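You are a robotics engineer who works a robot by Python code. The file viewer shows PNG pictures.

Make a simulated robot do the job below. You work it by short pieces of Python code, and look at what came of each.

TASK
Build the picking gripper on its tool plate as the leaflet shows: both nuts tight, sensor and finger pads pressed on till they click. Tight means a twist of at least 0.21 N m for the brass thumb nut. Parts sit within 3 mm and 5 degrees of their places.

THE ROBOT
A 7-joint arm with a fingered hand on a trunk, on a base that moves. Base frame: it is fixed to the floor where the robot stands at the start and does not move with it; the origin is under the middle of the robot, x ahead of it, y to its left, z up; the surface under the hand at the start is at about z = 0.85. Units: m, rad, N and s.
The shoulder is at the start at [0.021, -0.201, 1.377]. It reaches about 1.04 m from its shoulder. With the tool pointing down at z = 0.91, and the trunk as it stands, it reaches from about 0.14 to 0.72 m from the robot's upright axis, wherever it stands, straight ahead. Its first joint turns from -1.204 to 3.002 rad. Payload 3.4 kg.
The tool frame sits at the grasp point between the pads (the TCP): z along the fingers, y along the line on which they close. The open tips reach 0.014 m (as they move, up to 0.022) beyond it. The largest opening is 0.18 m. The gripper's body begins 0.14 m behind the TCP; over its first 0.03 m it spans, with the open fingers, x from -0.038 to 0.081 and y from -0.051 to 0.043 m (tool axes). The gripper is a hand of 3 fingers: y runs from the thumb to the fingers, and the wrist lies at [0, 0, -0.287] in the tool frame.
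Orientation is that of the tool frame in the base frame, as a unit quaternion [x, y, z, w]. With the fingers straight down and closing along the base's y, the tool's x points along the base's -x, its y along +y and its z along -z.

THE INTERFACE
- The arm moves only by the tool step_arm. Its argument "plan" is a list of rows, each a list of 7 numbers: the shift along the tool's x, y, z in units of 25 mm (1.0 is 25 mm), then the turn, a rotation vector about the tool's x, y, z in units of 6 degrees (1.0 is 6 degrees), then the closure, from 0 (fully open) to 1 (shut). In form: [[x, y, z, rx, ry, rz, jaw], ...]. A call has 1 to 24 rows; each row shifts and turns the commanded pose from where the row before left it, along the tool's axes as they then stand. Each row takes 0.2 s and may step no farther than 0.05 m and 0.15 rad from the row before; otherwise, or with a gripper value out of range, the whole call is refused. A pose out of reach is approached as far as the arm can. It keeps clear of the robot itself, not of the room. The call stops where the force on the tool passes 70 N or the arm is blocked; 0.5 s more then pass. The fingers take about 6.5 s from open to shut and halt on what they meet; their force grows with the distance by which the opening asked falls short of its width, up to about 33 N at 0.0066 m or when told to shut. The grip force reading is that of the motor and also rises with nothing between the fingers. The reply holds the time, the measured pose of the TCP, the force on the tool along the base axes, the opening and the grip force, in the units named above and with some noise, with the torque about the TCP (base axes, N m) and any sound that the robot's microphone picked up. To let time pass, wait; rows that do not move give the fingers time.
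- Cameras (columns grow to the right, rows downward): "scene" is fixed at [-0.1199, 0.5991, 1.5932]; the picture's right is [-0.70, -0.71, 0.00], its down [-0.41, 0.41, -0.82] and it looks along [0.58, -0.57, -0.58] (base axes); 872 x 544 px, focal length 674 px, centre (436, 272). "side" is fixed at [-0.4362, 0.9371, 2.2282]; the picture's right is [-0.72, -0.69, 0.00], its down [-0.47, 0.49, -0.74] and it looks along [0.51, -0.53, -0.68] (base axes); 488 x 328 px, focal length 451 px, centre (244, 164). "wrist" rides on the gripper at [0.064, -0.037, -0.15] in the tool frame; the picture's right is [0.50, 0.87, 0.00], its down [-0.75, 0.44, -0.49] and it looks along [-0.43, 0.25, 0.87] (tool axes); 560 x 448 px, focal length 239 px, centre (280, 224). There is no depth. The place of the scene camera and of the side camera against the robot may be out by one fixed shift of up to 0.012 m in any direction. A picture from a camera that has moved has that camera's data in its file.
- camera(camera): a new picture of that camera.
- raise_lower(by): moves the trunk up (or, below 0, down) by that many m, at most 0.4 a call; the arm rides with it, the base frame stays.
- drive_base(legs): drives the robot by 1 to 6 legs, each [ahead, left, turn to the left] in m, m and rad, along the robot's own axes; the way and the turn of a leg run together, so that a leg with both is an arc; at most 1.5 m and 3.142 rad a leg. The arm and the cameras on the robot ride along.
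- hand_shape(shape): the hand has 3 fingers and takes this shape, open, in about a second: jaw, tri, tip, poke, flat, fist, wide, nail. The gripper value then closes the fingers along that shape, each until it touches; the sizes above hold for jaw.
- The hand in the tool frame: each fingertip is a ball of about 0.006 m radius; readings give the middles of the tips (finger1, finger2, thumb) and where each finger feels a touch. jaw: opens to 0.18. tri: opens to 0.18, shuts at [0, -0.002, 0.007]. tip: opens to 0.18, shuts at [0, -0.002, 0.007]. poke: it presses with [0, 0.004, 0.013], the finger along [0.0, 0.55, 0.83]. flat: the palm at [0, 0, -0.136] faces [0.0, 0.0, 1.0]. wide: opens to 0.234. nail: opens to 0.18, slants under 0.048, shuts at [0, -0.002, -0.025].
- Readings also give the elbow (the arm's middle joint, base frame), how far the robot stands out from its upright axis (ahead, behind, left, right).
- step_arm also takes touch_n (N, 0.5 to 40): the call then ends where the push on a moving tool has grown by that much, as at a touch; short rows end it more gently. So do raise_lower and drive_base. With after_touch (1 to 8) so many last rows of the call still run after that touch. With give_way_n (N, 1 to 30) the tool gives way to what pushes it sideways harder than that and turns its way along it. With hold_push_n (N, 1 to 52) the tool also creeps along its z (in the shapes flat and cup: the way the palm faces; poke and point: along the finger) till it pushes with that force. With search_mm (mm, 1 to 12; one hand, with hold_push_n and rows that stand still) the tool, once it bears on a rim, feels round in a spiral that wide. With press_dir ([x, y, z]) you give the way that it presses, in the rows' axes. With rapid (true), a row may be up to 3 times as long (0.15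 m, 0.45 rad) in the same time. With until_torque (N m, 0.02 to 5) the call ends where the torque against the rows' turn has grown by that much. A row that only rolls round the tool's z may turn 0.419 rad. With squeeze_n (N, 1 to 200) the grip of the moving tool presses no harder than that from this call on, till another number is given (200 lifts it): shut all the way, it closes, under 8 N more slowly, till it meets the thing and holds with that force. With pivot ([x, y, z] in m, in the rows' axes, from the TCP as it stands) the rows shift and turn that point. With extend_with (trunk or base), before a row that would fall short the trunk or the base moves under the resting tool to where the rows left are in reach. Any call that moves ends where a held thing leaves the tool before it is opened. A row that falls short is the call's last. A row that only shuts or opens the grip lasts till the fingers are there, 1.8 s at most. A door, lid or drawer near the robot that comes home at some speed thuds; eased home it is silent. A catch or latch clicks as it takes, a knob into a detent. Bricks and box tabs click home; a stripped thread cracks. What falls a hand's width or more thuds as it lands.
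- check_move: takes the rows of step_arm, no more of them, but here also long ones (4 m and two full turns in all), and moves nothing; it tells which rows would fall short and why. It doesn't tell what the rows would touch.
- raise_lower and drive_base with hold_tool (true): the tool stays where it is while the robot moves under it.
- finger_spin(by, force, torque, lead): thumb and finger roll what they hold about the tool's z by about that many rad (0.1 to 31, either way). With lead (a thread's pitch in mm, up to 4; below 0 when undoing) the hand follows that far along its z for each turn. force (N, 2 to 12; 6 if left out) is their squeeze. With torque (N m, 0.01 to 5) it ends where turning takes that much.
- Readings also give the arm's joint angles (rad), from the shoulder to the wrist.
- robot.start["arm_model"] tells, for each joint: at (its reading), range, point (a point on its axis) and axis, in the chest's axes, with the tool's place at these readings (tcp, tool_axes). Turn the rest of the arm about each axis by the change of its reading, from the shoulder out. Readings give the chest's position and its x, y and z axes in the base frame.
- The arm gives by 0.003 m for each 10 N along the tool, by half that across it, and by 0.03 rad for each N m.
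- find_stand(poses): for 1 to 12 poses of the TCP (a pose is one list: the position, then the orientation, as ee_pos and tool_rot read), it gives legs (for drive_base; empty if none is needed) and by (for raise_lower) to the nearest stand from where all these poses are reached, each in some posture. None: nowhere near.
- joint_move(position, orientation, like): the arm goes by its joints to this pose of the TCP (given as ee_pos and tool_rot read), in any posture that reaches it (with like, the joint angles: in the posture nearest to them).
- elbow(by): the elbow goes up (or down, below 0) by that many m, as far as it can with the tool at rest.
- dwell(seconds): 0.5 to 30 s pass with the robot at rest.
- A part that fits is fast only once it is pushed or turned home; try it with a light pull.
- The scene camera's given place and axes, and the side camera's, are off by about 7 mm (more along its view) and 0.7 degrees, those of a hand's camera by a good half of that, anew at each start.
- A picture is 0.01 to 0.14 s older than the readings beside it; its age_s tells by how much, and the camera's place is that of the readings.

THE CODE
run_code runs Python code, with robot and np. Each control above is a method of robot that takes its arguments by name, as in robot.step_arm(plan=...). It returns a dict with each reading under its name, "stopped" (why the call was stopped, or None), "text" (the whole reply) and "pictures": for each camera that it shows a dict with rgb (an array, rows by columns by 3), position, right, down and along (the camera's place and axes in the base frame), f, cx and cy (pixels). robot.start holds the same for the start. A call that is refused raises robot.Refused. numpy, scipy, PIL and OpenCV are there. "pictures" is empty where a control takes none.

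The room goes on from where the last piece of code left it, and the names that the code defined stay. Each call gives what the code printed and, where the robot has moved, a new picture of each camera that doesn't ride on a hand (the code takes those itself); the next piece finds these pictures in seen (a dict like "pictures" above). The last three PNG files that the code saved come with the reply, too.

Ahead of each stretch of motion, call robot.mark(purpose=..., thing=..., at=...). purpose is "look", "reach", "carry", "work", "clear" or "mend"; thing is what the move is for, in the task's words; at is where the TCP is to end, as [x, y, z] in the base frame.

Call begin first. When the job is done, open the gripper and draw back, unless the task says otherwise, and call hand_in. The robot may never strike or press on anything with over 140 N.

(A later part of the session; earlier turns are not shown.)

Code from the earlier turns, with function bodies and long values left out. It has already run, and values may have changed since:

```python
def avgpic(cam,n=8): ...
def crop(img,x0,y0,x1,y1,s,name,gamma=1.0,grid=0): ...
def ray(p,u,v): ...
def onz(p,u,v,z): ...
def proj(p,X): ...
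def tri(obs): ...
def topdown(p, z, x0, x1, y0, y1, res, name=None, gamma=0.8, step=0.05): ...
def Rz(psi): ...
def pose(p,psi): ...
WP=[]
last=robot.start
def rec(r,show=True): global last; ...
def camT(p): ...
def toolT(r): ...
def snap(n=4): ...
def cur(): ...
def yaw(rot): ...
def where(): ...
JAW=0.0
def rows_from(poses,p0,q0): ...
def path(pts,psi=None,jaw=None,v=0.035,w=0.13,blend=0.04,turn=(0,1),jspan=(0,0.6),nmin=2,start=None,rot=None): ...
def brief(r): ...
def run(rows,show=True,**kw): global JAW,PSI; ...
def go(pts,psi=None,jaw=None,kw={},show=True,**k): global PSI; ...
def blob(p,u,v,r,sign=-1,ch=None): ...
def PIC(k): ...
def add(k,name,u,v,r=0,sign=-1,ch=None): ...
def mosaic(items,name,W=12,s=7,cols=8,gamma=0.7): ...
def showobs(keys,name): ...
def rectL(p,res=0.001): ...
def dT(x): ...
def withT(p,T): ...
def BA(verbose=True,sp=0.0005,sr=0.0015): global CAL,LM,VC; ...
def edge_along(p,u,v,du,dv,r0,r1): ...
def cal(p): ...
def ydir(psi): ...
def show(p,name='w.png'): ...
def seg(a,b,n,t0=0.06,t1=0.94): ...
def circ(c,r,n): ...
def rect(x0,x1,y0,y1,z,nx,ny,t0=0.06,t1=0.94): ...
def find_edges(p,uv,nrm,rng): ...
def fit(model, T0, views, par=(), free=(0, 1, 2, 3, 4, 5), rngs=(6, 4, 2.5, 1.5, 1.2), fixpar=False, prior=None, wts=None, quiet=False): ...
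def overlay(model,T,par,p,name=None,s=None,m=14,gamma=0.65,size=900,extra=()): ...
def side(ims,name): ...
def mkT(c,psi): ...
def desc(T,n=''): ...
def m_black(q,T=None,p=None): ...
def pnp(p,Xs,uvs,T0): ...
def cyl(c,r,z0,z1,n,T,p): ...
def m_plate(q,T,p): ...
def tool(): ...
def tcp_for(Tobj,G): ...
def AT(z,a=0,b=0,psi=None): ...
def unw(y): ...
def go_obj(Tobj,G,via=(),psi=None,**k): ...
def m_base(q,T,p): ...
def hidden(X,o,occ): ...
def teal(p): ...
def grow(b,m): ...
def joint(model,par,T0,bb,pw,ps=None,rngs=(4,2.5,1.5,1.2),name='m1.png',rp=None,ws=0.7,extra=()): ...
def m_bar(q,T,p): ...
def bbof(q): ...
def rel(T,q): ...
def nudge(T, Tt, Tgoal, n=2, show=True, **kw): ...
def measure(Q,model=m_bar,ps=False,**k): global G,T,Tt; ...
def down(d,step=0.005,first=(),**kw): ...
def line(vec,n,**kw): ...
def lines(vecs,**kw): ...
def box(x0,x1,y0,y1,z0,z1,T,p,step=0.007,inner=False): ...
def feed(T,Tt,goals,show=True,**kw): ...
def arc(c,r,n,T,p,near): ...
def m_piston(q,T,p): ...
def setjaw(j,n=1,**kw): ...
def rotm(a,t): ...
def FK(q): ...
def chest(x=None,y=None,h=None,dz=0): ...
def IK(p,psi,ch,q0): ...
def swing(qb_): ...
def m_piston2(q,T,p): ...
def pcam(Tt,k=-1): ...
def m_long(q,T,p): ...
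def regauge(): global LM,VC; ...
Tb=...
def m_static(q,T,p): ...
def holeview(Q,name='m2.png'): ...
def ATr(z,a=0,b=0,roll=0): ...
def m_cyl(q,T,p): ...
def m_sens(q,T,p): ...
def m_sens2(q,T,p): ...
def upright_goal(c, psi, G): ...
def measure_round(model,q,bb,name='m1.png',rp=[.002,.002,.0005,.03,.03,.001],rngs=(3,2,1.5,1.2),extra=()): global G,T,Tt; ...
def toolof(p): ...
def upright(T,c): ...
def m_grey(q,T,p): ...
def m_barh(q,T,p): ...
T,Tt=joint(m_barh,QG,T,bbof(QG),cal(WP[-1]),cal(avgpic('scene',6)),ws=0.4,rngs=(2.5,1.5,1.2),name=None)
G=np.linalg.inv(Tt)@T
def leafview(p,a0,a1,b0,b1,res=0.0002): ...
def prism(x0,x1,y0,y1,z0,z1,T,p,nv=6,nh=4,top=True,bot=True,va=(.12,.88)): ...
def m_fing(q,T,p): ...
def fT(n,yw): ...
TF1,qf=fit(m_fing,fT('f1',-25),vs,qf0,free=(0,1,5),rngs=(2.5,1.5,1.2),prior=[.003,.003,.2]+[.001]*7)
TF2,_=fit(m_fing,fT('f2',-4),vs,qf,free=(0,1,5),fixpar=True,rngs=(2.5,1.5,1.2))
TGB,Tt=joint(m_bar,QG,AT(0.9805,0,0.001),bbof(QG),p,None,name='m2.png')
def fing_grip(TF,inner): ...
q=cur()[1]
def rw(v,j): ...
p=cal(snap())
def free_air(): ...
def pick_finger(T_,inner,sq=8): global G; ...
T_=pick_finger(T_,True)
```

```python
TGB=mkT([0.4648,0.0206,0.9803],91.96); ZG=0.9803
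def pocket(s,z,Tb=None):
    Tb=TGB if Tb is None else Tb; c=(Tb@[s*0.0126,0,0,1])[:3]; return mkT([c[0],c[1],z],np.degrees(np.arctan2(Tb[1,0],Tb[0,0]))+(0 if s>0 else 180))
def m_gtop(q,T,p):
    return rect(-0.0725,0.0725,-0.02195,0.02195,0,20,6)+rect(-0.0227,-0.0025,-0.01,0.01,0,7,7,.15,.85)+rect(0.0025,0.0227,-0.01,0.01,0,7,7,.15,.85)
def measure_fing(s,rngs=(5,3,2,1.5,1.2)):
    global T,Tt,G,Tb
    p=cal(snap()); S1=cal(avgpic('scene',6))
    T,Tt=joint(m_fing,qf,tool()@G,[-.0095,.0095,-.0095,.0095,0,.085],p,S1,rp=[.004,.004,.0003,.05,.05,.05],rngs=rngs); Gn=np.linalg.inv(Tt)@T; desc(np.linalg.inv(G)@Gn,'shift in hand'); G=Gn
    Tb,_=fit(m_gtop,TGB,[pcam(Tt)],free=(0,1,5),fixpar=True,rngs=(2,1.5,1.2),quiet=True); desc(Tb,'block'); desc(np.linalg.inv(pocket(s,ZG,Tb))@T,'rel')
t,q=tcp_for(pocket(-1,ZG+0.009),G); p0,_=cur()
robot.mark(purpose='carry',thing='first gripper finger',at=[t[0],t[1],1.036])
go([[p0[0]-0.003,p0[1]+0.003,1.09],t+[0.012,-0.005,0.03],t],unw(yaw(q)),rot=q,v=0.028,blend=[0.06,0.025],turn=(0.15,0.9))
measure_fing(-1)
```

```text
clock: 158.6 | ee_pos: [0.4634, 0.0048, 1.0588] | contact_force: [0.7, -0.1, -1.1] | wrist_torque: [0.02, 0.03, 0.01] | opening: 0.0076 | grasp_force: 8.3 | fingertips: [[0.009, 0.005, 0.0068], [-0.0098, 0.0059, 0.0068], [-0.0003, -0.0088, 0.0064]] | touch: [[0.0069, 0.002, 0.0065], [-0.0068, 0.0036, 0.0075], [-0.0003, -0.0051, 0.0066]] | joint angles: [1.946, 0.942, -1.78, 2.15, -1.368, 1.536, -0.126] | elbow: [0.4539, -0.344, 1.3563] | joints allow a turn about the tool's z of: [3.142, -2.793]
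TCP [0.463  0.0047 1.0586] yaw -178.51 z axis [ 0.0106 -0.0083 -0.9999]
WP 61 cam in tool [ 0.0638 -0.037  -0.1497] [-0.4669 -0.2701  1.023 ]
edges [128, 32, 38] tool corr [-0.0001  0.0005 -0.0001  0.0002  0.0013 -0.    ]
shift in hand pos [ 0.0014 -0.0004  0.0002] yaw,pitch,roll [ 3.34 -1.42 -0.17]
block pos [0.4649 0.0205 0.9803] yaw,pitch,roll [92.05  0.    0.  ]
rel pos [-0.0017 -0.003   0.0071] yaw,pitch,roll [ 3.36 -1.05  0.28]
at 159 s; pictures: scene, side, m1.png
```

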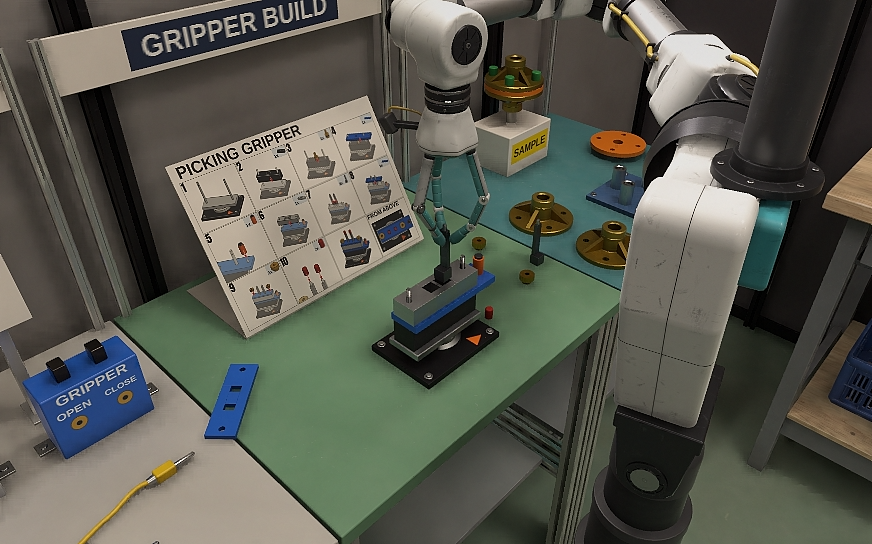

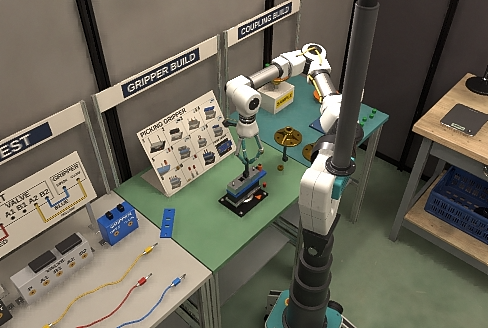

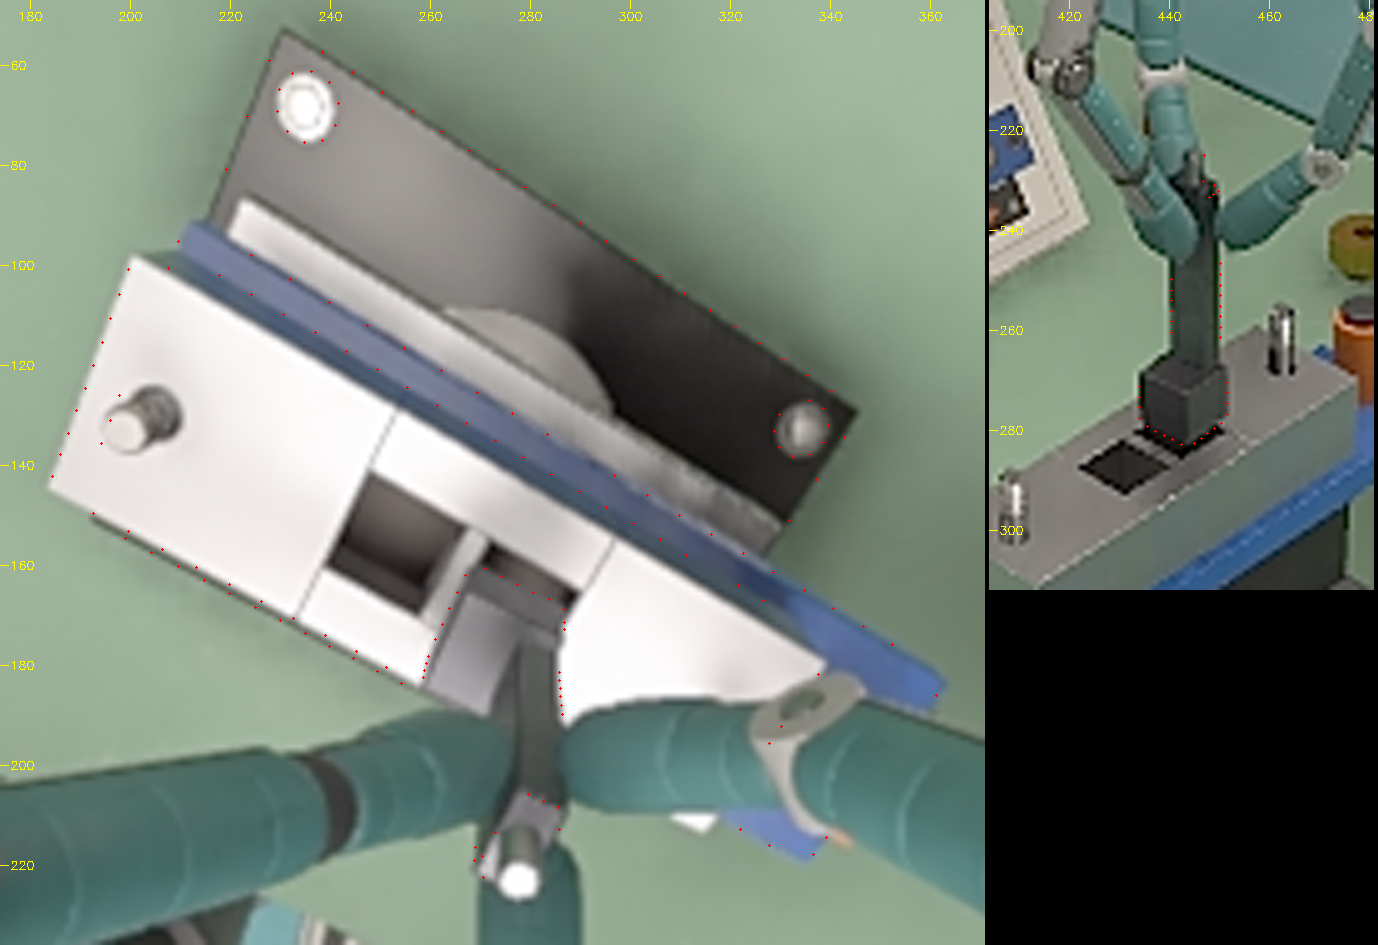

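```python
def m_fing(q,T,p):
    a,b,hf,t,w,hb,hp=q
    M=prism(-a/2,a/2,-b/2,b/2,0,hf,T,p,4,5,top=False)+prism(a/2-t,a/2,-w/2,w/2,hf,hb,T,p,14,3,bot=False,va=(.2,.95))
    if p['f']<300:
        M+=circ([a/2-t/2,0,hp],0.0023,10)
        o=(np.linalg.inv(T)@np.r_[p['position'],1])[:3]
        if o[0]<0: M+=seg([-a/2,b/2,hf],[a/2-t,b/2,hf],5,.15,.8)+seg([-a/2,-b/2,hf],[a/2-t,-b/2,hf],5,.15,.8)
    else: M+=arc([a/2-t/2,0,hp],0.0027,6,T,p,False)
    return M
qf=np.array([0.0186,0.0188,0.016,0.0069,0.0132,0.0838,0.0936])
T,Tt=joint(m_fing,qf,T,[-.0095,.0095,-.0095,.0095,0,.085],cal(WP[-1]),cal(avgpic('scene',6)),rp=[.004,.004,.0003,.05,.05,.05],rngs=(1.5,1.2),name=None); G=np.linalg.inv(Tt)@T; desc(np.linalg.inv(pocket(-1,ZG,Tb))@T,'rel')
feed(T,Tt,[pocket(-1,ZG+d,Tb) for d in (0.0055,0.004,0.0025)]); measure_fing(-1,(2,1.5,1.2))
```

```text
edges [129, 48, 40] tool corr [-0.0001  0.0006 -0.      0.0003  0.0015 -0.    ]
rel pos [-0.0019 -0.0025  0.0072] yaw,pitch,roll [ 2.97 -1.14  0.49]
clock: 159.6 | ee_pos: [0.4667, -0.0003, 1.0541] | contact_force: [0.3, 0.4, -0.7] | wrist_torque: [0.01, 0.02, 0.03] | opening: 0.0076 | grasp_force: 8.2 | fingertips: [[0.009, 0.005, 0.0068], [-0.0095, 0.0052, 0.007], [-0.0002, -0.009, 0.0074]] | touch: [[0.0071, 0.0014, 0.0065], [-0.0073, 0.0025, 0.0075], [-0.0007, -0.0052, 0.007]] | joint angles: [1.936, 0.97, -1.784, 2.143, -1.368, 1.529, -0.108] | elbow: [0.451, -0.3522, 1.3509] | joints allow a turn about the tool's z of: [3.142, -2.793]
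WP 62 cam in tool [ 0.0625 -0.0353 -0.1502] [-0.4672 -0.2708  1.0215]
edges [115, 43, 44] tool corr [ 0.0012 -0.001  -0.0001 -0.0001  0.0015 -0.0004]
shift in hand pos [ 0.0002 -0.0001  0.0001] yaw,pitch,roll [-0.98 -0.26 -0.14]
block pos [0.4648 0.0203 0.9803] yaw,pitch,roll [91.85  0.    0.  ]
rel pos [ 0.0027 -0.0003  0.0034] yaw,pitch,roll [-0.79 -0.65 -0.57]
at 160 s; pictures: scene, side, m1.png
```

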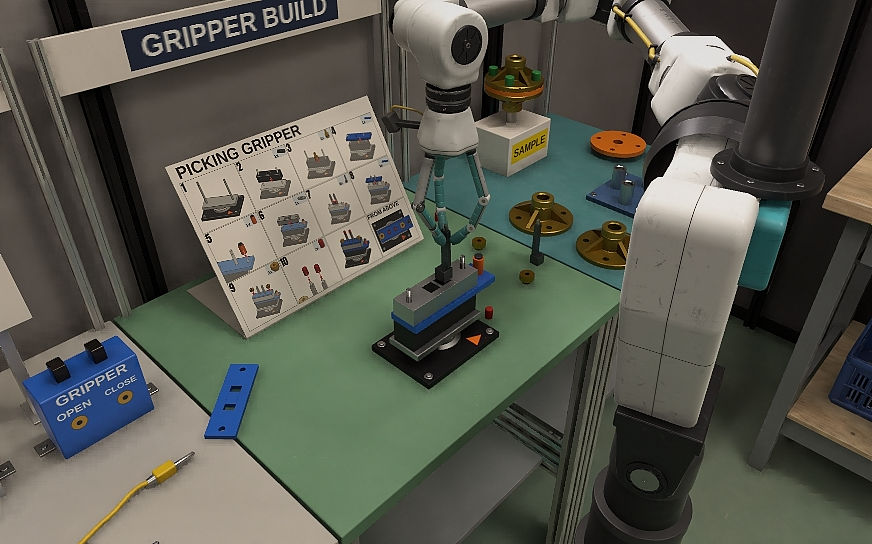

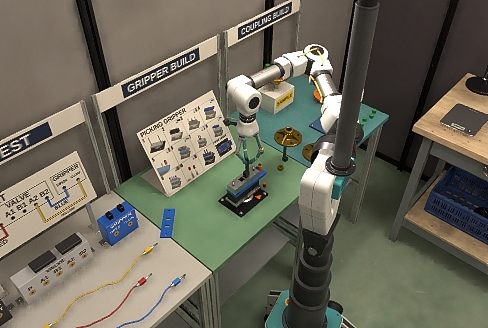

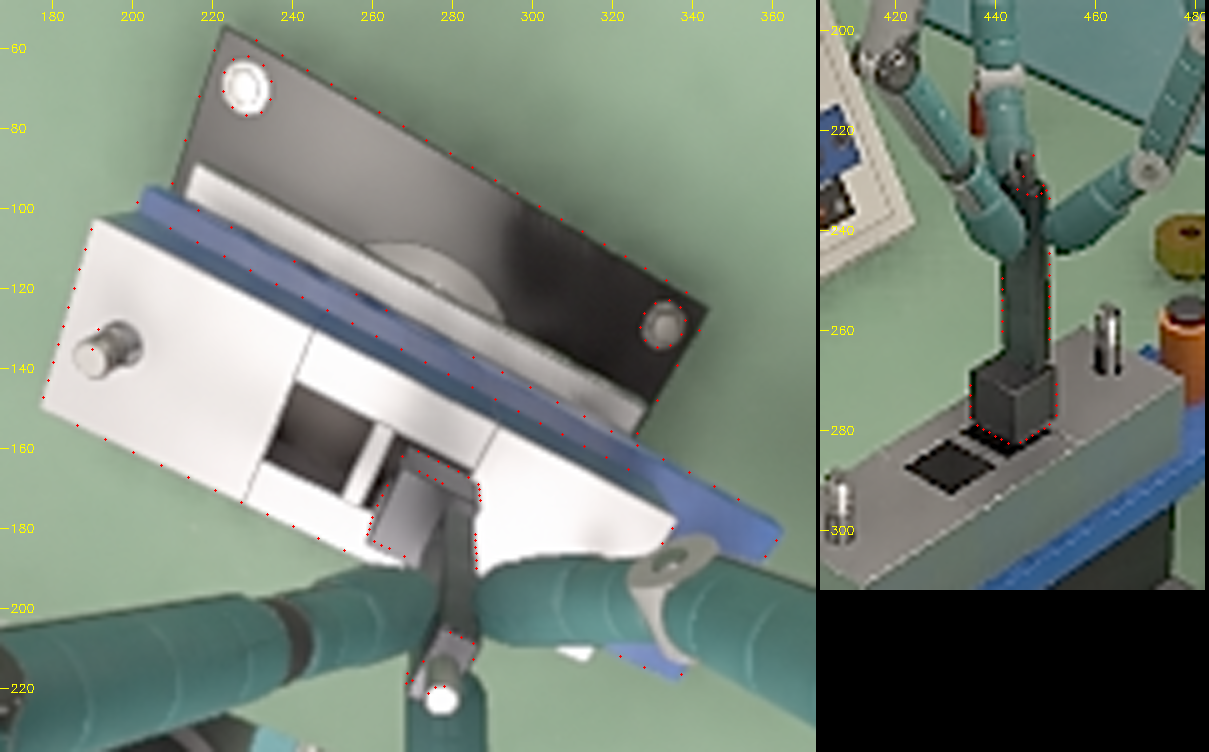

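```python
dv=pocket(-1,ZG+0.0015,Tb)[:3,3]-T[:3,3]; dv[:2]*=0.9
lines([dv*0.5]*2,show=False); measure_fing(-1,(2,1.5,1.2))
```

```text
WP 63 cam in tool [ 0.0645 -0.0349 -0.1514] [-0.4687 -0.2689  1.0216]
edges [119, 39, 41] tool corr [-0.0006 -0.0005  0.0008  0.0007  0.0013 -0.0001]
shift in hand pos [ 0.0003 -0.0002 -0.0001] yaw,pitch,roll [ 1.38 -0.21 -0.15]
block pos [0.4647 0.0205 0.9803] yaw,pitch,roll [91.85  0.    0.  ]
rel pos [0.0005 0.0003 0.0012] yaw,pitch,roll [ 0.6  -0.93 -0.71]
at 160 s; pictures: scene, side, m1.png
```

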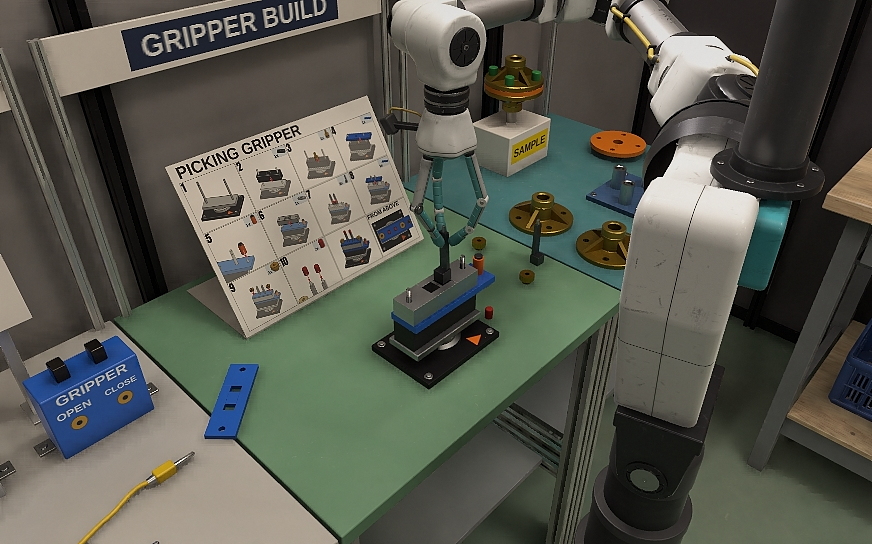

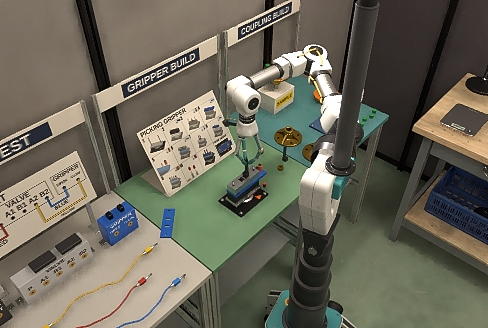

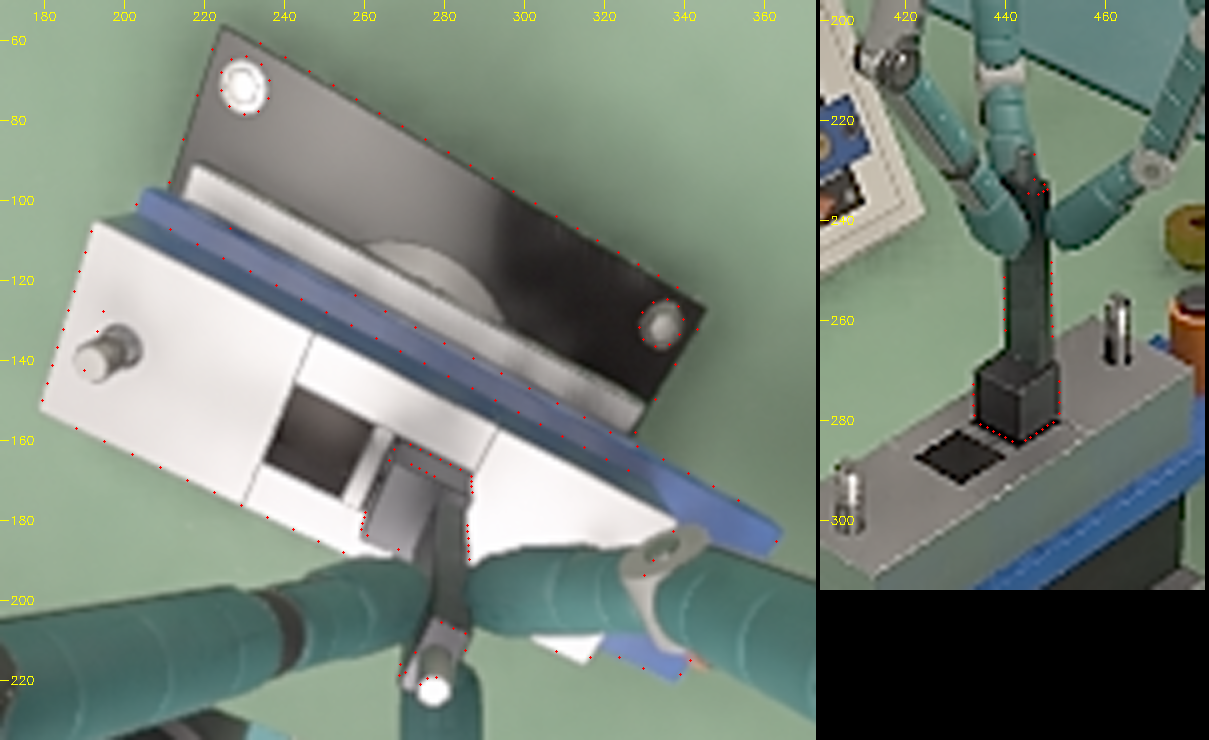

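```python
dv=pocket(-1,ZG,Tb)[:3,3]-T[:3,3]; dv[2]=-0.0005; dv[:2]*=0.7
lines([dv,[0,0,-0.001],[0,0,-0.0015],[0,0,-0.002],[0,0,-0.003],[0,0,-0.003],[0,0,-0.003],[0,0,-0.002],[0,0,-0.0015],[0,0,-0.001],[0,0,-0.001]],touch_n=3)
def m_blade(q,T,p):
    a,b,hf,t,w,hb,hp=q
    return prism(a/2-t,a/2,-w/2,w/2,hf,hb,T,p,14,3,bot=False,va=(.2,.95))+(circ([a/2-t/2,0,hp],0.0025,10) if p['f']<300 else arc([a/2-t/2,0,hp],0.0027,6,T,p,False))
p=cal(snap()); S1=cal(avgpic('scene',6)); T=tool()@G; desc(np.linalg.inv(pocket(-1,ZG,Tb))@T,'rel')
side([crop(p['rgb'],225,135,325,235,7,None,0.6,20),crop(S1['rgb'],410,230,480,300,10,None,0.6,20)],'m1.png')
```

```text
clock: 163.0 | ee_pos: [0.4663, 0.0028, 1.0328] | contact_force: [0.1, 0.5, -0.8] | wrist_torque: [0.01, 0.02, -0.01] | opening: 0.0077 | grasp_force: 8.1 | fingertips: [[0.0103, 0.0058, 0.0068], [-0.0102, 0.0055, 0.0055], [-0.0002, -0.009, 0.0074]] | touch: [[0.0079, 0.0022, 0.0074], [-0.0061, 0.0037, 0.0072], [0.0006, -0.0053, 0.0076]] | joint angles: [1.911, 0.96, -1.817, 2.147, -1.407, 1.489, -0.098] | elbow: [0.4503, -0.3509, 1.3473] | joints allow a turn about the tool's z of: [3.142, -2.793]
WP 64 cam in tool [ 0.0647 -0.0365 -0.1498] [-0.4681 -0.2696  1.0183]
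rel pos [ 0.0002  0.0002 -0.0185] yaw,pitch,roll [ 0.76 -0.88 -0.82]
at 163 s; pictures: scene, side, m1.png
```

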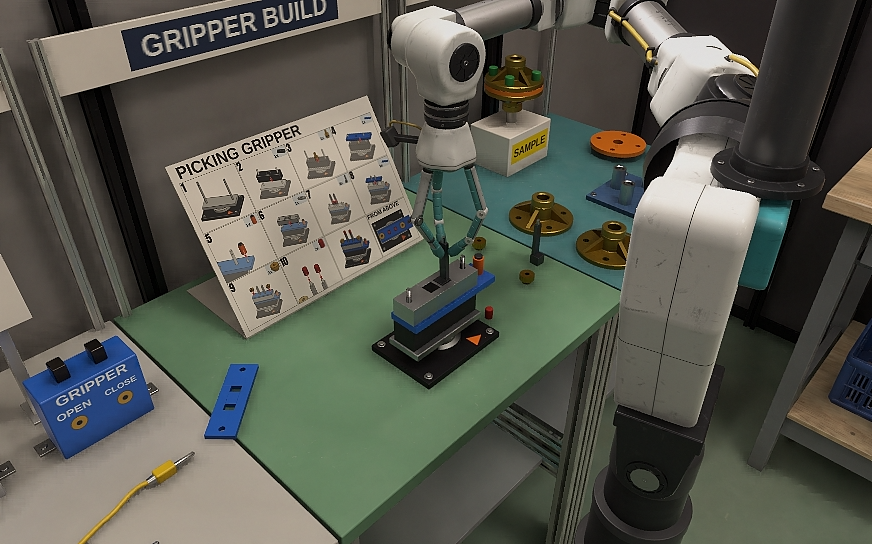

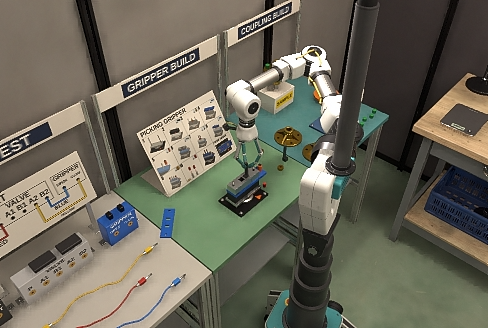

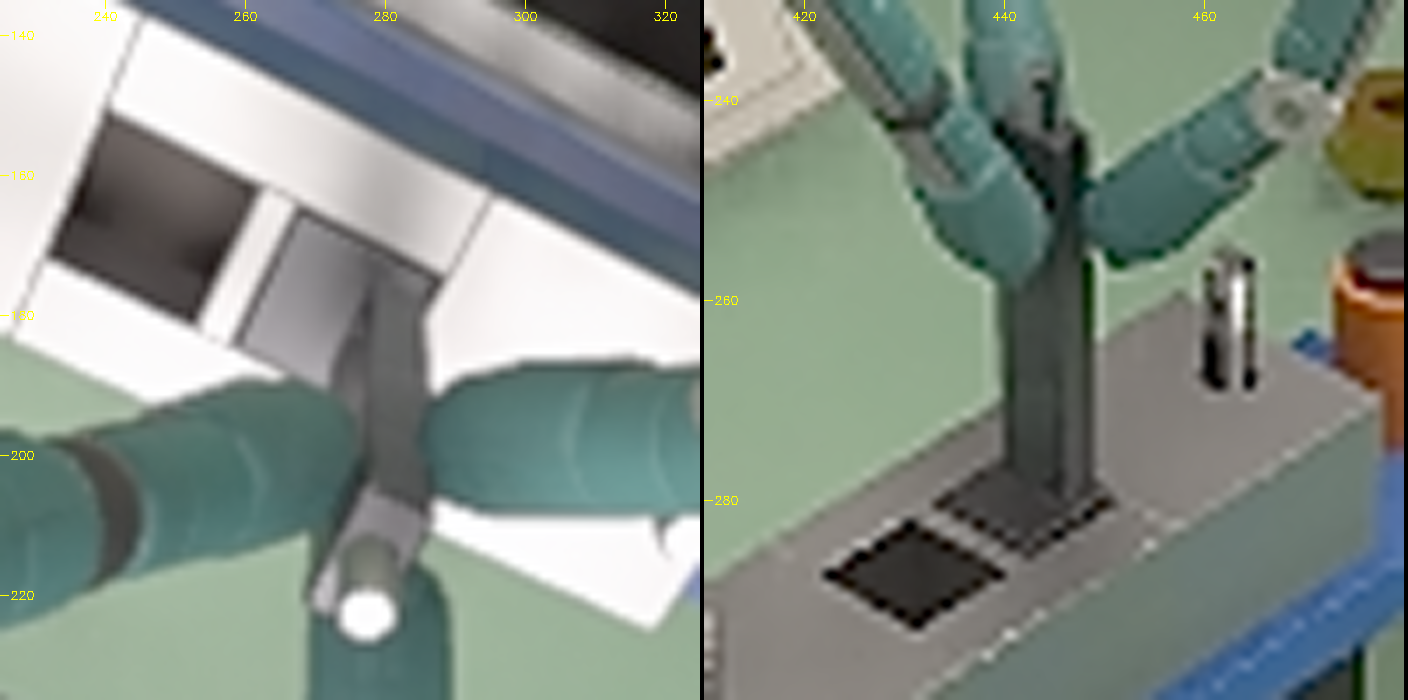

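```python
down(0.004,0.001,touch_n=2.5); desc(np.linalg.inv(pocket(-1,ZG,Tb))@tool()@G,'rel')
if last['stopped'] or last['contact_force'][2]>0.5:
    robot.mark(purpose='clear',thing='first gripper finger',at=[0.466,0.003,1.085])
    setjaw(0.81,show=False); p0,_=cur()
    go([[p0[0],p0[1],1.085]],181,v=0.02,show=False); p=cal(snap())
    TFa,Tt=joint(m_blade,qf,pocket(-1,ZG-0.0185),[-.0095,.0095,-.0095,.0095,0,.085],p,cal(avgpic('scene',5)),rp=[.001,.001,.002,.03,.03,.05],name='m2.png'); desc(np.linalg.inv(pocket(-1,ZG))@TFa,'rel')
    g,psi=fing_grip(TF2,False); print(g,psi)
    robot.mark(purpose='reach',thing='second gripper finger',at=g.tolist())
    rows=path([g+[0,0.01,0.15],g+[0,0,0.04]],psi,0.81,blend=0.07,turn=(0,0.85),w=0.14); print(len(rows),robot.check_move(plan=rows[:24])['text'])
```

```text
clock: 164.6 | ee_pos: [0.4666, 0.0038, 1.0322] | contact_force: [0.0, -0.3, -0.7] | wrist_torque: [0.01, -0.06, -0.01] | opening: 0.0081 | grasp_force: 8.4 | fingertips: [[0.0103, 0.0058, 0.0068], [-0.0097, 0.0064, 0.0068], [-0.0003, -0.0091, 0.007]] | touch: [[0.0076, 0.0017, 0.0074], [-0.0055, 0.0029, 0.0068], [0.0001, -0.0052, 0.0075]] | joint angles: [1.906, 0.962, -1.817, 2.149, -1.412, 1.487, -0.096] | elbow: [0.452, -0.3492, 1.3422] | joints allow a turn about the tool's z of: [3.142, -2.793] | stopped in row 4: the force on the tool changed by as much as was asked; the commanded pose now lies on the row's line, as far along as the tool got
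rel pos [ 0.0006 -0.0005 -0.0206] yaw,pitch,roll [ 0.68 -0.83 -0.78]
WP 65 cam in tool [ 0.0637 -0.0344 -0.1509] [-0.4662 -0.2686  1.0232]
edges [135, 49, 46] tool corr [ 0.0006 -0.0003  0.0005 -0.0006  0.0009 -0.0002]
rel pos [ 0.      0.0002 -0.018 ] yaw,pitch,roll [1.56 0.15 0.23]
[ 0.5013 -0.283   0.929 ] 87.99282759747094
16 every row is in reach
fingertips at the last pose, as now bent (base frame): [[0.49, -0.302, 0.963], [0.491, -0.262, 0.963], [0.525, -0.283, 0.962]]
at 168 s; pictures: scene, side, m2.png
```

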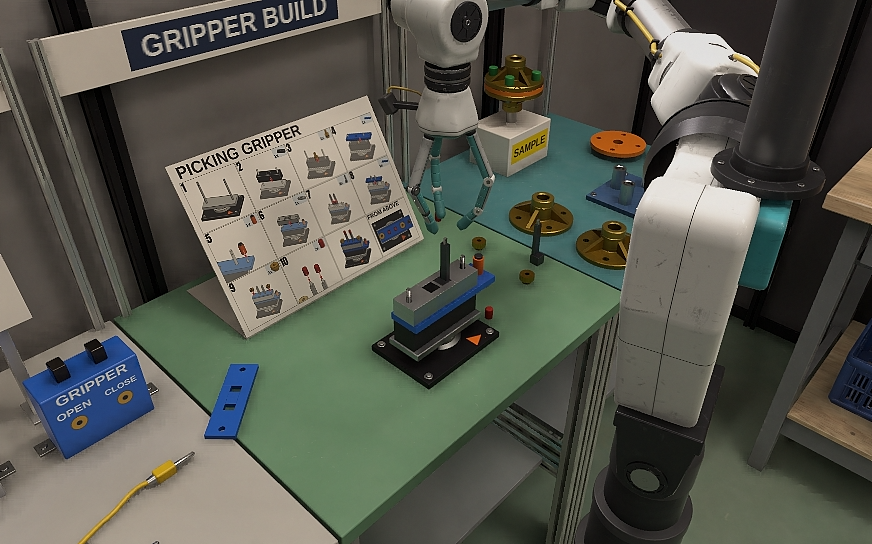

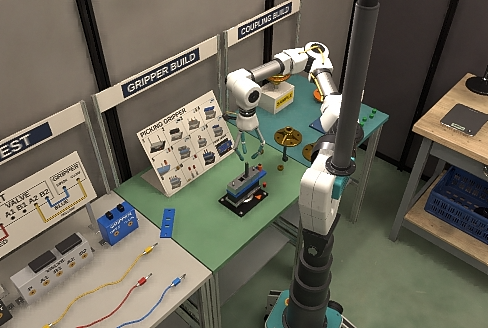

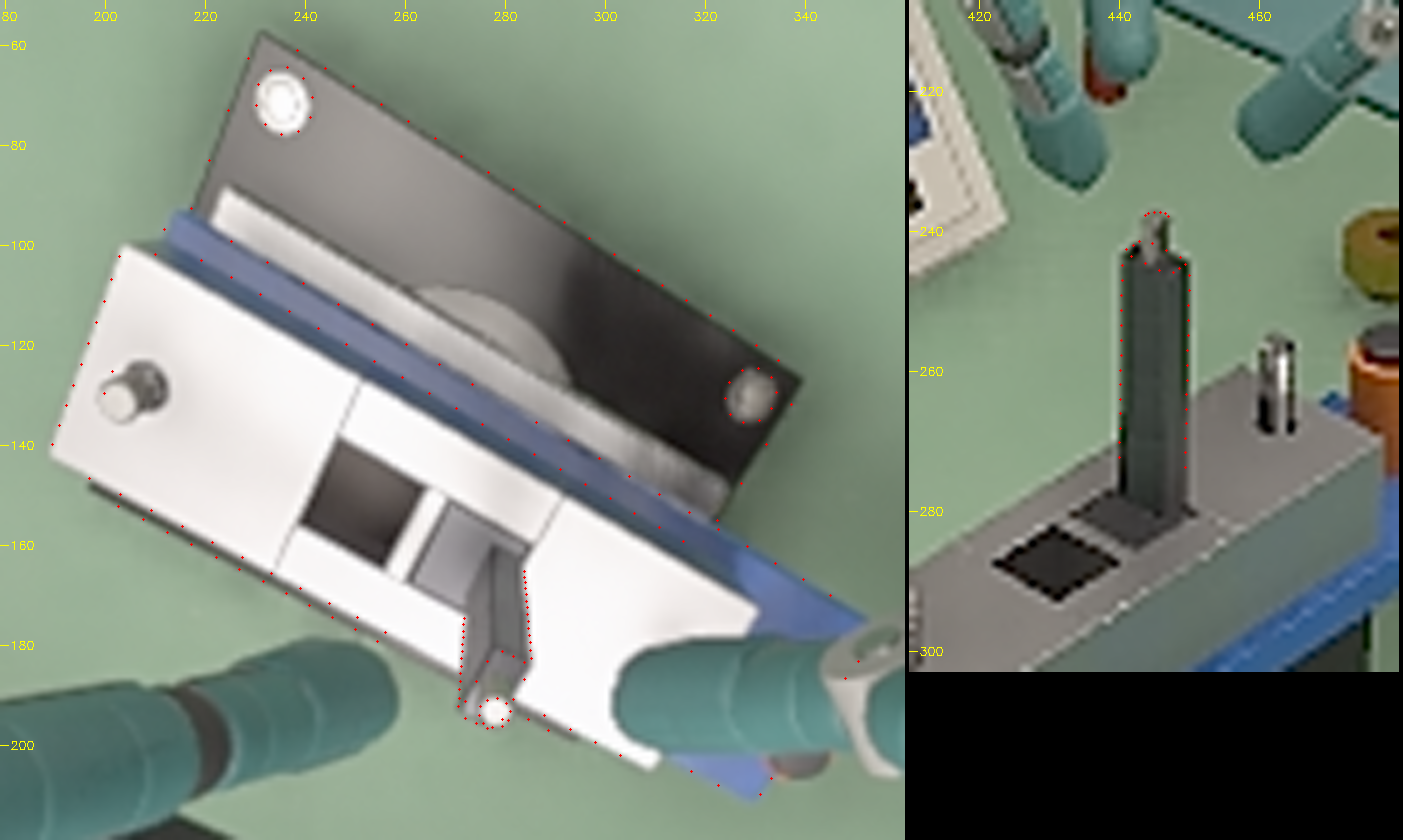

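```python
run(rows); PSI=psi; where(); p=cal(snap())
T_,_=fit(m_fing,TF2,[p],qf,free=(0,1,5),fixpar=True,rngs=(3,2,1.5,1.2)); desc(T_); overlay(m_fing,T_,qf,p,'m2.png',m=45,size=700)
if np.linalg.norm(T_[:3,3]-TF2[:3,3])<0.003 and free_air(): print('as expected')
```

```text
clock: 171.6 | ee_pos: [0.501, -0.2826, 0.9677] | contact_force: [0.4, 1.0, 0.7] | wrist_torque: [0.0, 0.02, 0.0] | opening: 0.0338 | grasp_force: 0.0 | fingertips: [[0.0201, 0.0109, 0.0071], [-0.02, 0.0114, 0.0067], [0.0, -0.0228, 0.0079]] | joint angles: [1.939, 1.731, -1.923, 2.046, -1.627, 1.59, 0.646] | elbow: [0.2273, -0.5058, 1.2547] | joints allow a turn about the tool's z of: [2.269, -3.491]
TCP [ 0.5004 -0.2815  0.9696] yaw 88.13 z axis [-0.0043  0.0027 -1.    ]
WP 66 cam in tool [ 0.0629 -0.0366 -0.1519] [-0.4671 -0.2677  1.0222]
fit: n 69 med 0.19 par 
 pos [ 0.4957 -0.2821  0.8575] yaw,pitch,roll [-2.38  0.    0.  ]
as expected
at 172 s; pictures: scene, side, m2.png
```

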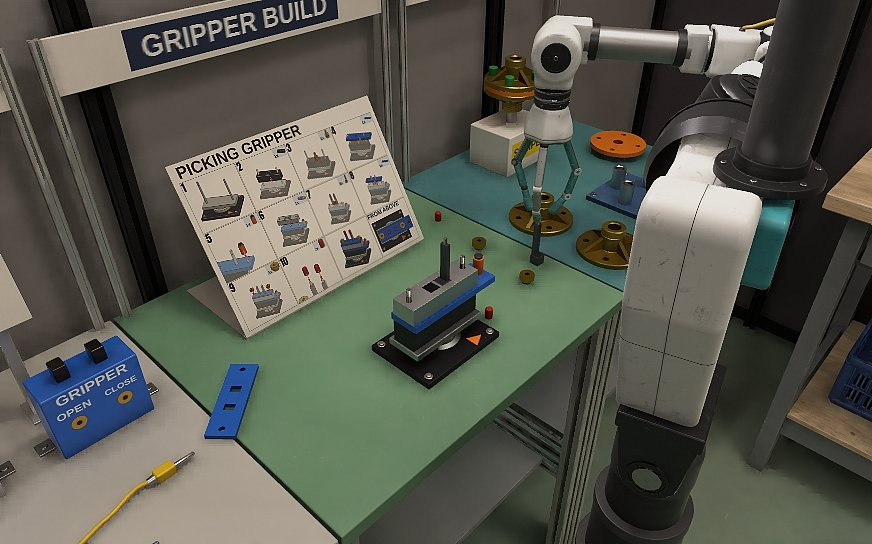

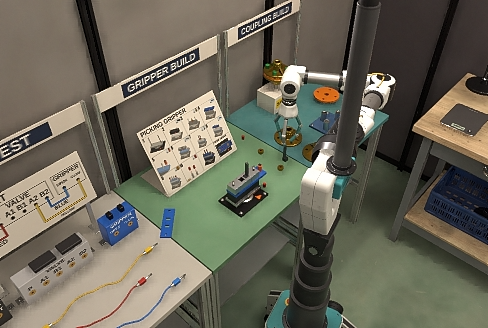

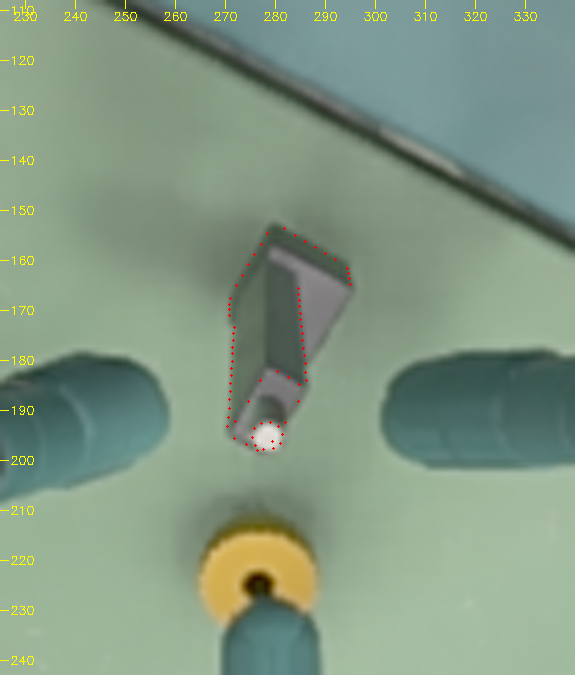

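```python
T_=pick_finger(T_,False)
```

```text
clock: 174.2 | ee_pos: [0.5035, -0.2835, 0.9293] | contact_force: [-0.2, -1.0, 0.5] | wrist_torque: [-0.04, 0.02, -0.01] | opening: 0.0338 | grasp_force: 0.0 | fingertips: [[0.0201, 0.0109, 0.0071], [-0.02, 0.0114, 0.0067], [0.0, -0.0228, 0.0079]] | joint angles: [1.873, 1.719, -1.972, 2.033, -1.674, 1.482, 0.658] | elbow: [0.2311, -0.5073, 1.259] | joints allow a turn about the tool's z of: [2.269, -3.491]
TCP [ 0.5036 -0.2823  0.9308] yaw 87.71 z axis [ 0.0019 -0.0036 -1.    ]
WP 67 cam in tool [ 0.0628 -0.0371 -0.1515] [-0.4659 -0.2691  1.0205]
fit: n 70 med 0.20 par 
to go [-0.0017  0.0003 -0.0018]
clock: 176.4 | ee_pos: [0.5013, -0.2832, 0.9293] | contact_force: [0.7, -0.3, 0.1] | mean force: [0.04, -0.26, -0.15] | wrist_torque: [-0.02, -0.01, 0.0] | opening: 0.0093 | grasp_force: 5.0 | fingertips: [[0.0074, 0.0051, 0.0058], [-0.0069, 0.0061, 0.007], [0.0, -0.0099, 0.0071]] | touch: [[0.0065, 0.0013, 0.0055], [-0.0031, 0.0042, 0.0068], [0.001, -0.006, 0.007]] | joint angles: [1.871, 1.724, -1.972, 2.039, -1.676, 1.478, 0.658] | elbow: [0.2258, -0.5056, 1.2562] | joints allow a turn about the tool's z of: [2.269, -3.491]
WP 68 cam in tool [ 0.0654 -0.0363 -0.1496] [-0.4622 -0.2675  1.0237]
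fit: n 48 med 0.28 par 
 pos [ 0.4951 -0.2834  0.8575] yaw,pitch,roll [-7.01  1.12 -0.92]
 pos [-0.0019  0.006   0.0711] yaw,pitch,roll [-85.29  -1.28 179.4 ]
at 176 s; pictures: scene, side, m1.png
```

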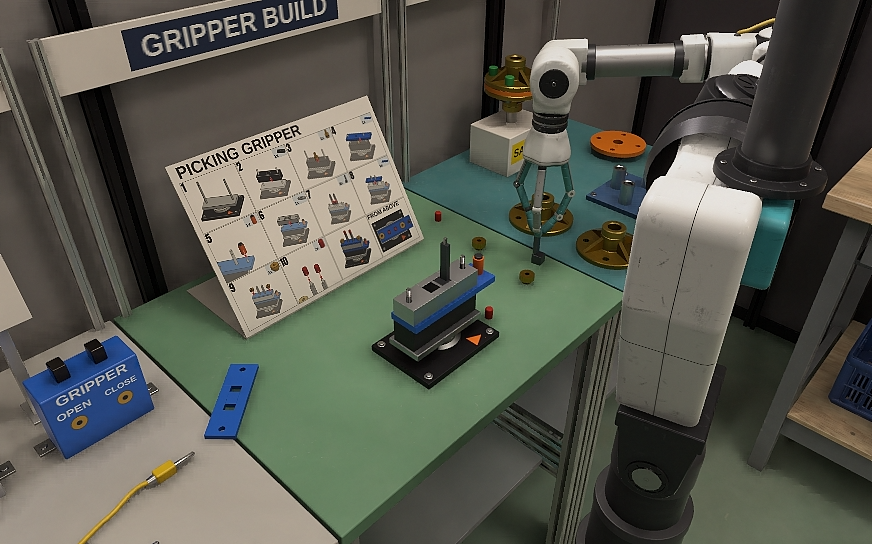

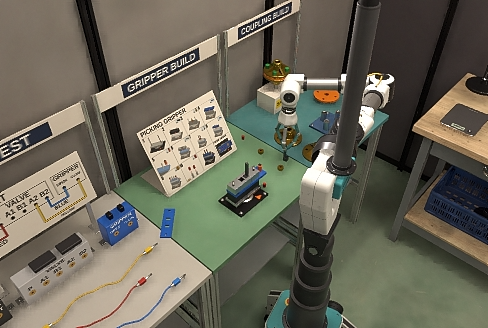

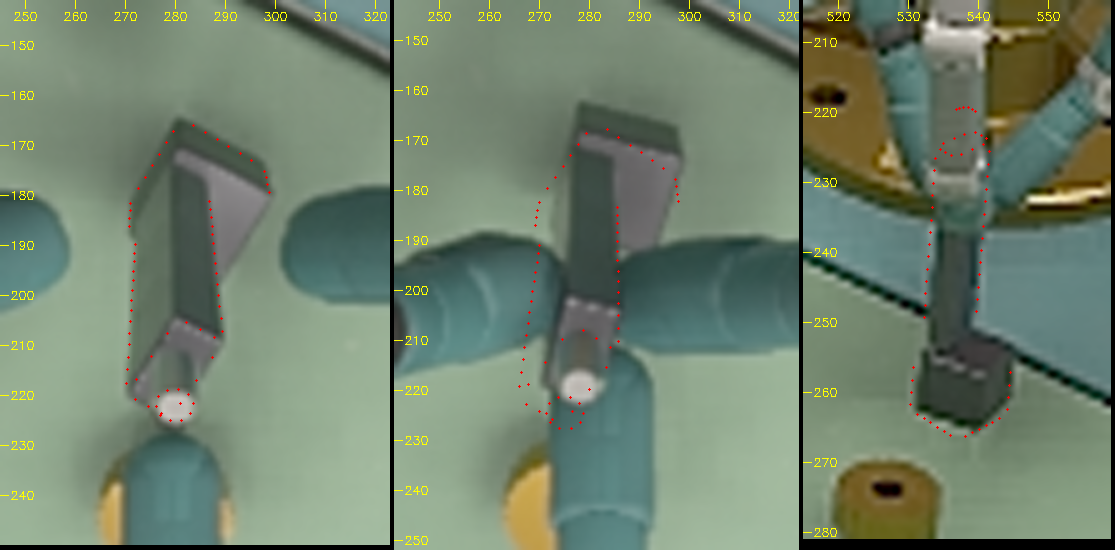

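```python
def refit_fing(p,T0,yaws=(0,),views=None):
    best=None
    for dy in yaws:
        for dx in (-0.002,0,0.002):
            for dyy in (-0.002,0,0.002):
                Ts=T0@dT([0.0058,0,0,0,0,0])@dT([dx,dyy,0,0,0,np.radians(dy)])@dT([-0.0058,0,0,0,0,0])
                Tn,_=fit(m_fing,Ts,views or [p],qf,free=(0,1,3,4,5),fixpar=True,rngs=(2.5,1.5,1.2),quiet=True,prior=[.004,.004,.06,.06,.2])
                sc=0
                for pv in (views or [p]):
                    M=np.array(m_fing(qf,Tn,pv)); X=M[:,:3]@Tn[:3,:3].T+Tn[:3,3]; uv=proj(pv,X); t=proj(pv,X+1e-4*M[:,3:]@Tn[:3,:3].T)-uv; t/=np.linalg.norm(t,axis=1)[:,None]
                    e,ok=find_edges(pv,uv,np.stack([t[:,1],-t[:,0]],1),1.2); sc+=(ok*np.exp(-(np.linalg.norm(e-uv,axis=1)/0.6)**2)).mean()
                if best is None or sc>best[0]: best=(sc,Tn)
    print('score',best[0]); return best[1]
p=cal(WP[-1]); S1=cal(avgpic('scene',5)); T_=refit_fing(p,mkT([0.4962,-0.2845,0.8575],13),views=[p,S1]); desc(T_); G=np.linalg.inv(tool())@T_; desc(G)
a=overlay(m_fing,T_,qf,p,m=20,size=600)
robot.mark(purpose='carry',thing='second gripper finger',at=[0.464,0.039,1.033])
p0,_=cur(); go([[p0[0]+0.003,p0[1]+0.003,1.04],[0.535,-0.1,1.085]],135,v=0.028,blend=0.08,turn=(0.25,1))
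p=cal(snap()); S1=cal(avgpic('scene',5)); T_=refit_fing(p,tool()@G,(-8,0,8),[p,S1]); desc(T_); G=np.linalg.inv(tool())@T_; desc(G)
side([a,overlay(m_fing,T_,qf,p,m=20,size=600),overlay(m_fing,T_,qf,S1,m=15,size=600)],'m1.png')
```

```text
score 1.1228502809602388
 pos [ 0.4966 -0.2888  0.8575] yaw,pitch,roll [11.4   0.53 -0.86]
 pos [0.0035 0.0043 0.0712] yaw,pitch,roll [-103.69   -0.58  179.49]
clock: 179.7 | ee_pos: [0.5342, -0.0988, 1.0856] | contact_force: [-0.6, 0.6, -0.8] | wrist_torque: [-0.01, 0.01, 0.0] | opening: 0.0087 | grasp_force: 8.1 | fingertips: [[0.0099, 0.0041, 0.007], [-0.0062, 0.0038, 0.0066], [-0.0003, -0.0083, 0.0054]] | touch: [[0.0066, 0.0008, 0.006], [-0.003, 0.0015, 0.0061], [0.0027, -0.0052, 0.0062]] | joint angles: [2.035, 1.201, -1.824, 2.002, -1.37, 1.651, 0.298] | elbow: [0.3908, -0.4214, 1.3418] | joints allow a turn about the tool's z of: [2.618, -3.142]
TCP [ 0.5343 -0.0993  1.0857] yaw 134.60 z axis [ 0.0054  0.0025 -1.    ]
WP 69 cam in tool [ 0.0646 -0.0364 -0.1501] [-0.4643 -0.2707  1.0221]
Traceback (most recent call last):
  File "code87", line 19, in <module>
    p=cal(snap()); S1=cal(avgpic('scene',5)); T_=refit_fing(p,tool()@G,(-8,0,8),[p,S1]); desc(T_); G=np.linalg.inv(tool())@T_; desc(G)
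                                                 ~~~~~~~~~~^^^^^^^^^^^^^^^^^^^^^^^^^^^^
  File "code87", line 8, in refit_fing
    Tn,_=fit(m_fing,Ts,views or [p],qf,free=(0,1,3,4,5),fixpar=True,rngs=(2.5,1.5,1.2),quiet=True,prior=[.004,.004,.06,.06,.2])
         ~~~^^^^^^^^^^^^^^^^^^^^^^^^^^^^^^^^^^^^^^^^^^^^^^^^^^^^^^^^^^^^^^^^^^^^^^^^^^^^^^^^^^^^^^^^^^^^^^^^^^^^^^^^^^^^^^^^^^^
  File "code17", line 35, in fit
    s=least_squares(f,x,loss='cauchy',f_scale=max(0.3,rng/5),x_scale=1e-3); x=s.x
  File "code17", line 32, in f
    T,q=un(x); r=[(((pr(T,q,p)[0]-e)*n).sum(1))[ok]*(1 if wts is None else wts[i]) for i,(p,(e,n,ok)) in enumerate(zip(views,E))]
                     ~~~~~~~~~~~~^~
ValueError: operands could not be broadcast together with shapes (80,2) (70,2)
at 180 s; pictures: scene, side
```

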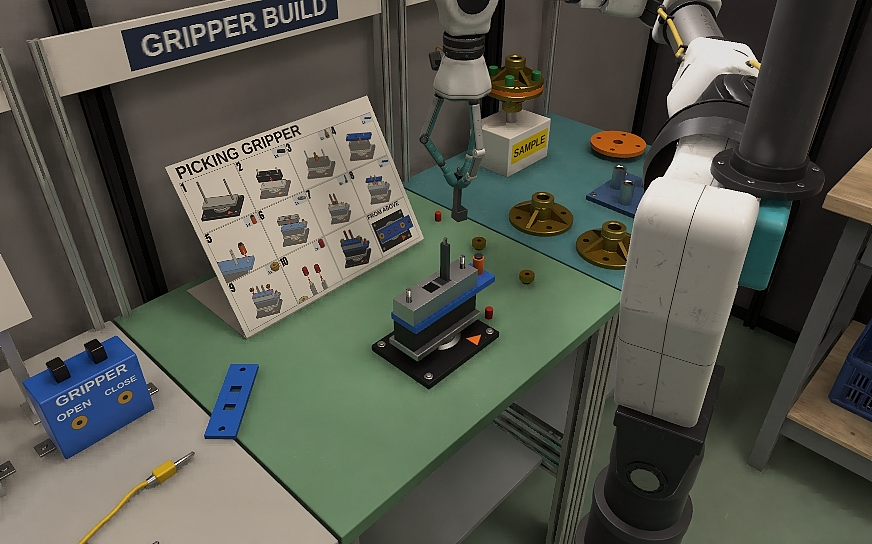

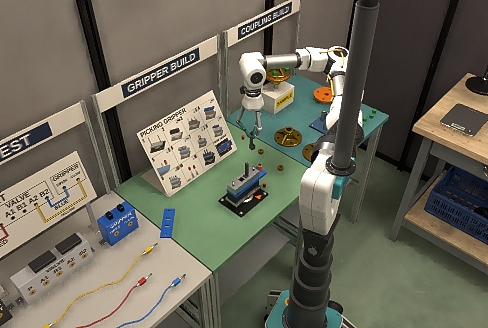

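```python
side([a,crop(p['rgb'],240,145,320,245,7,None,0.6,10),crop(S1['rgb'],435,160,485,230,10,None,0.6,10)],'m1.png')
```

```text
at 180 s; pictures: m1.png
```

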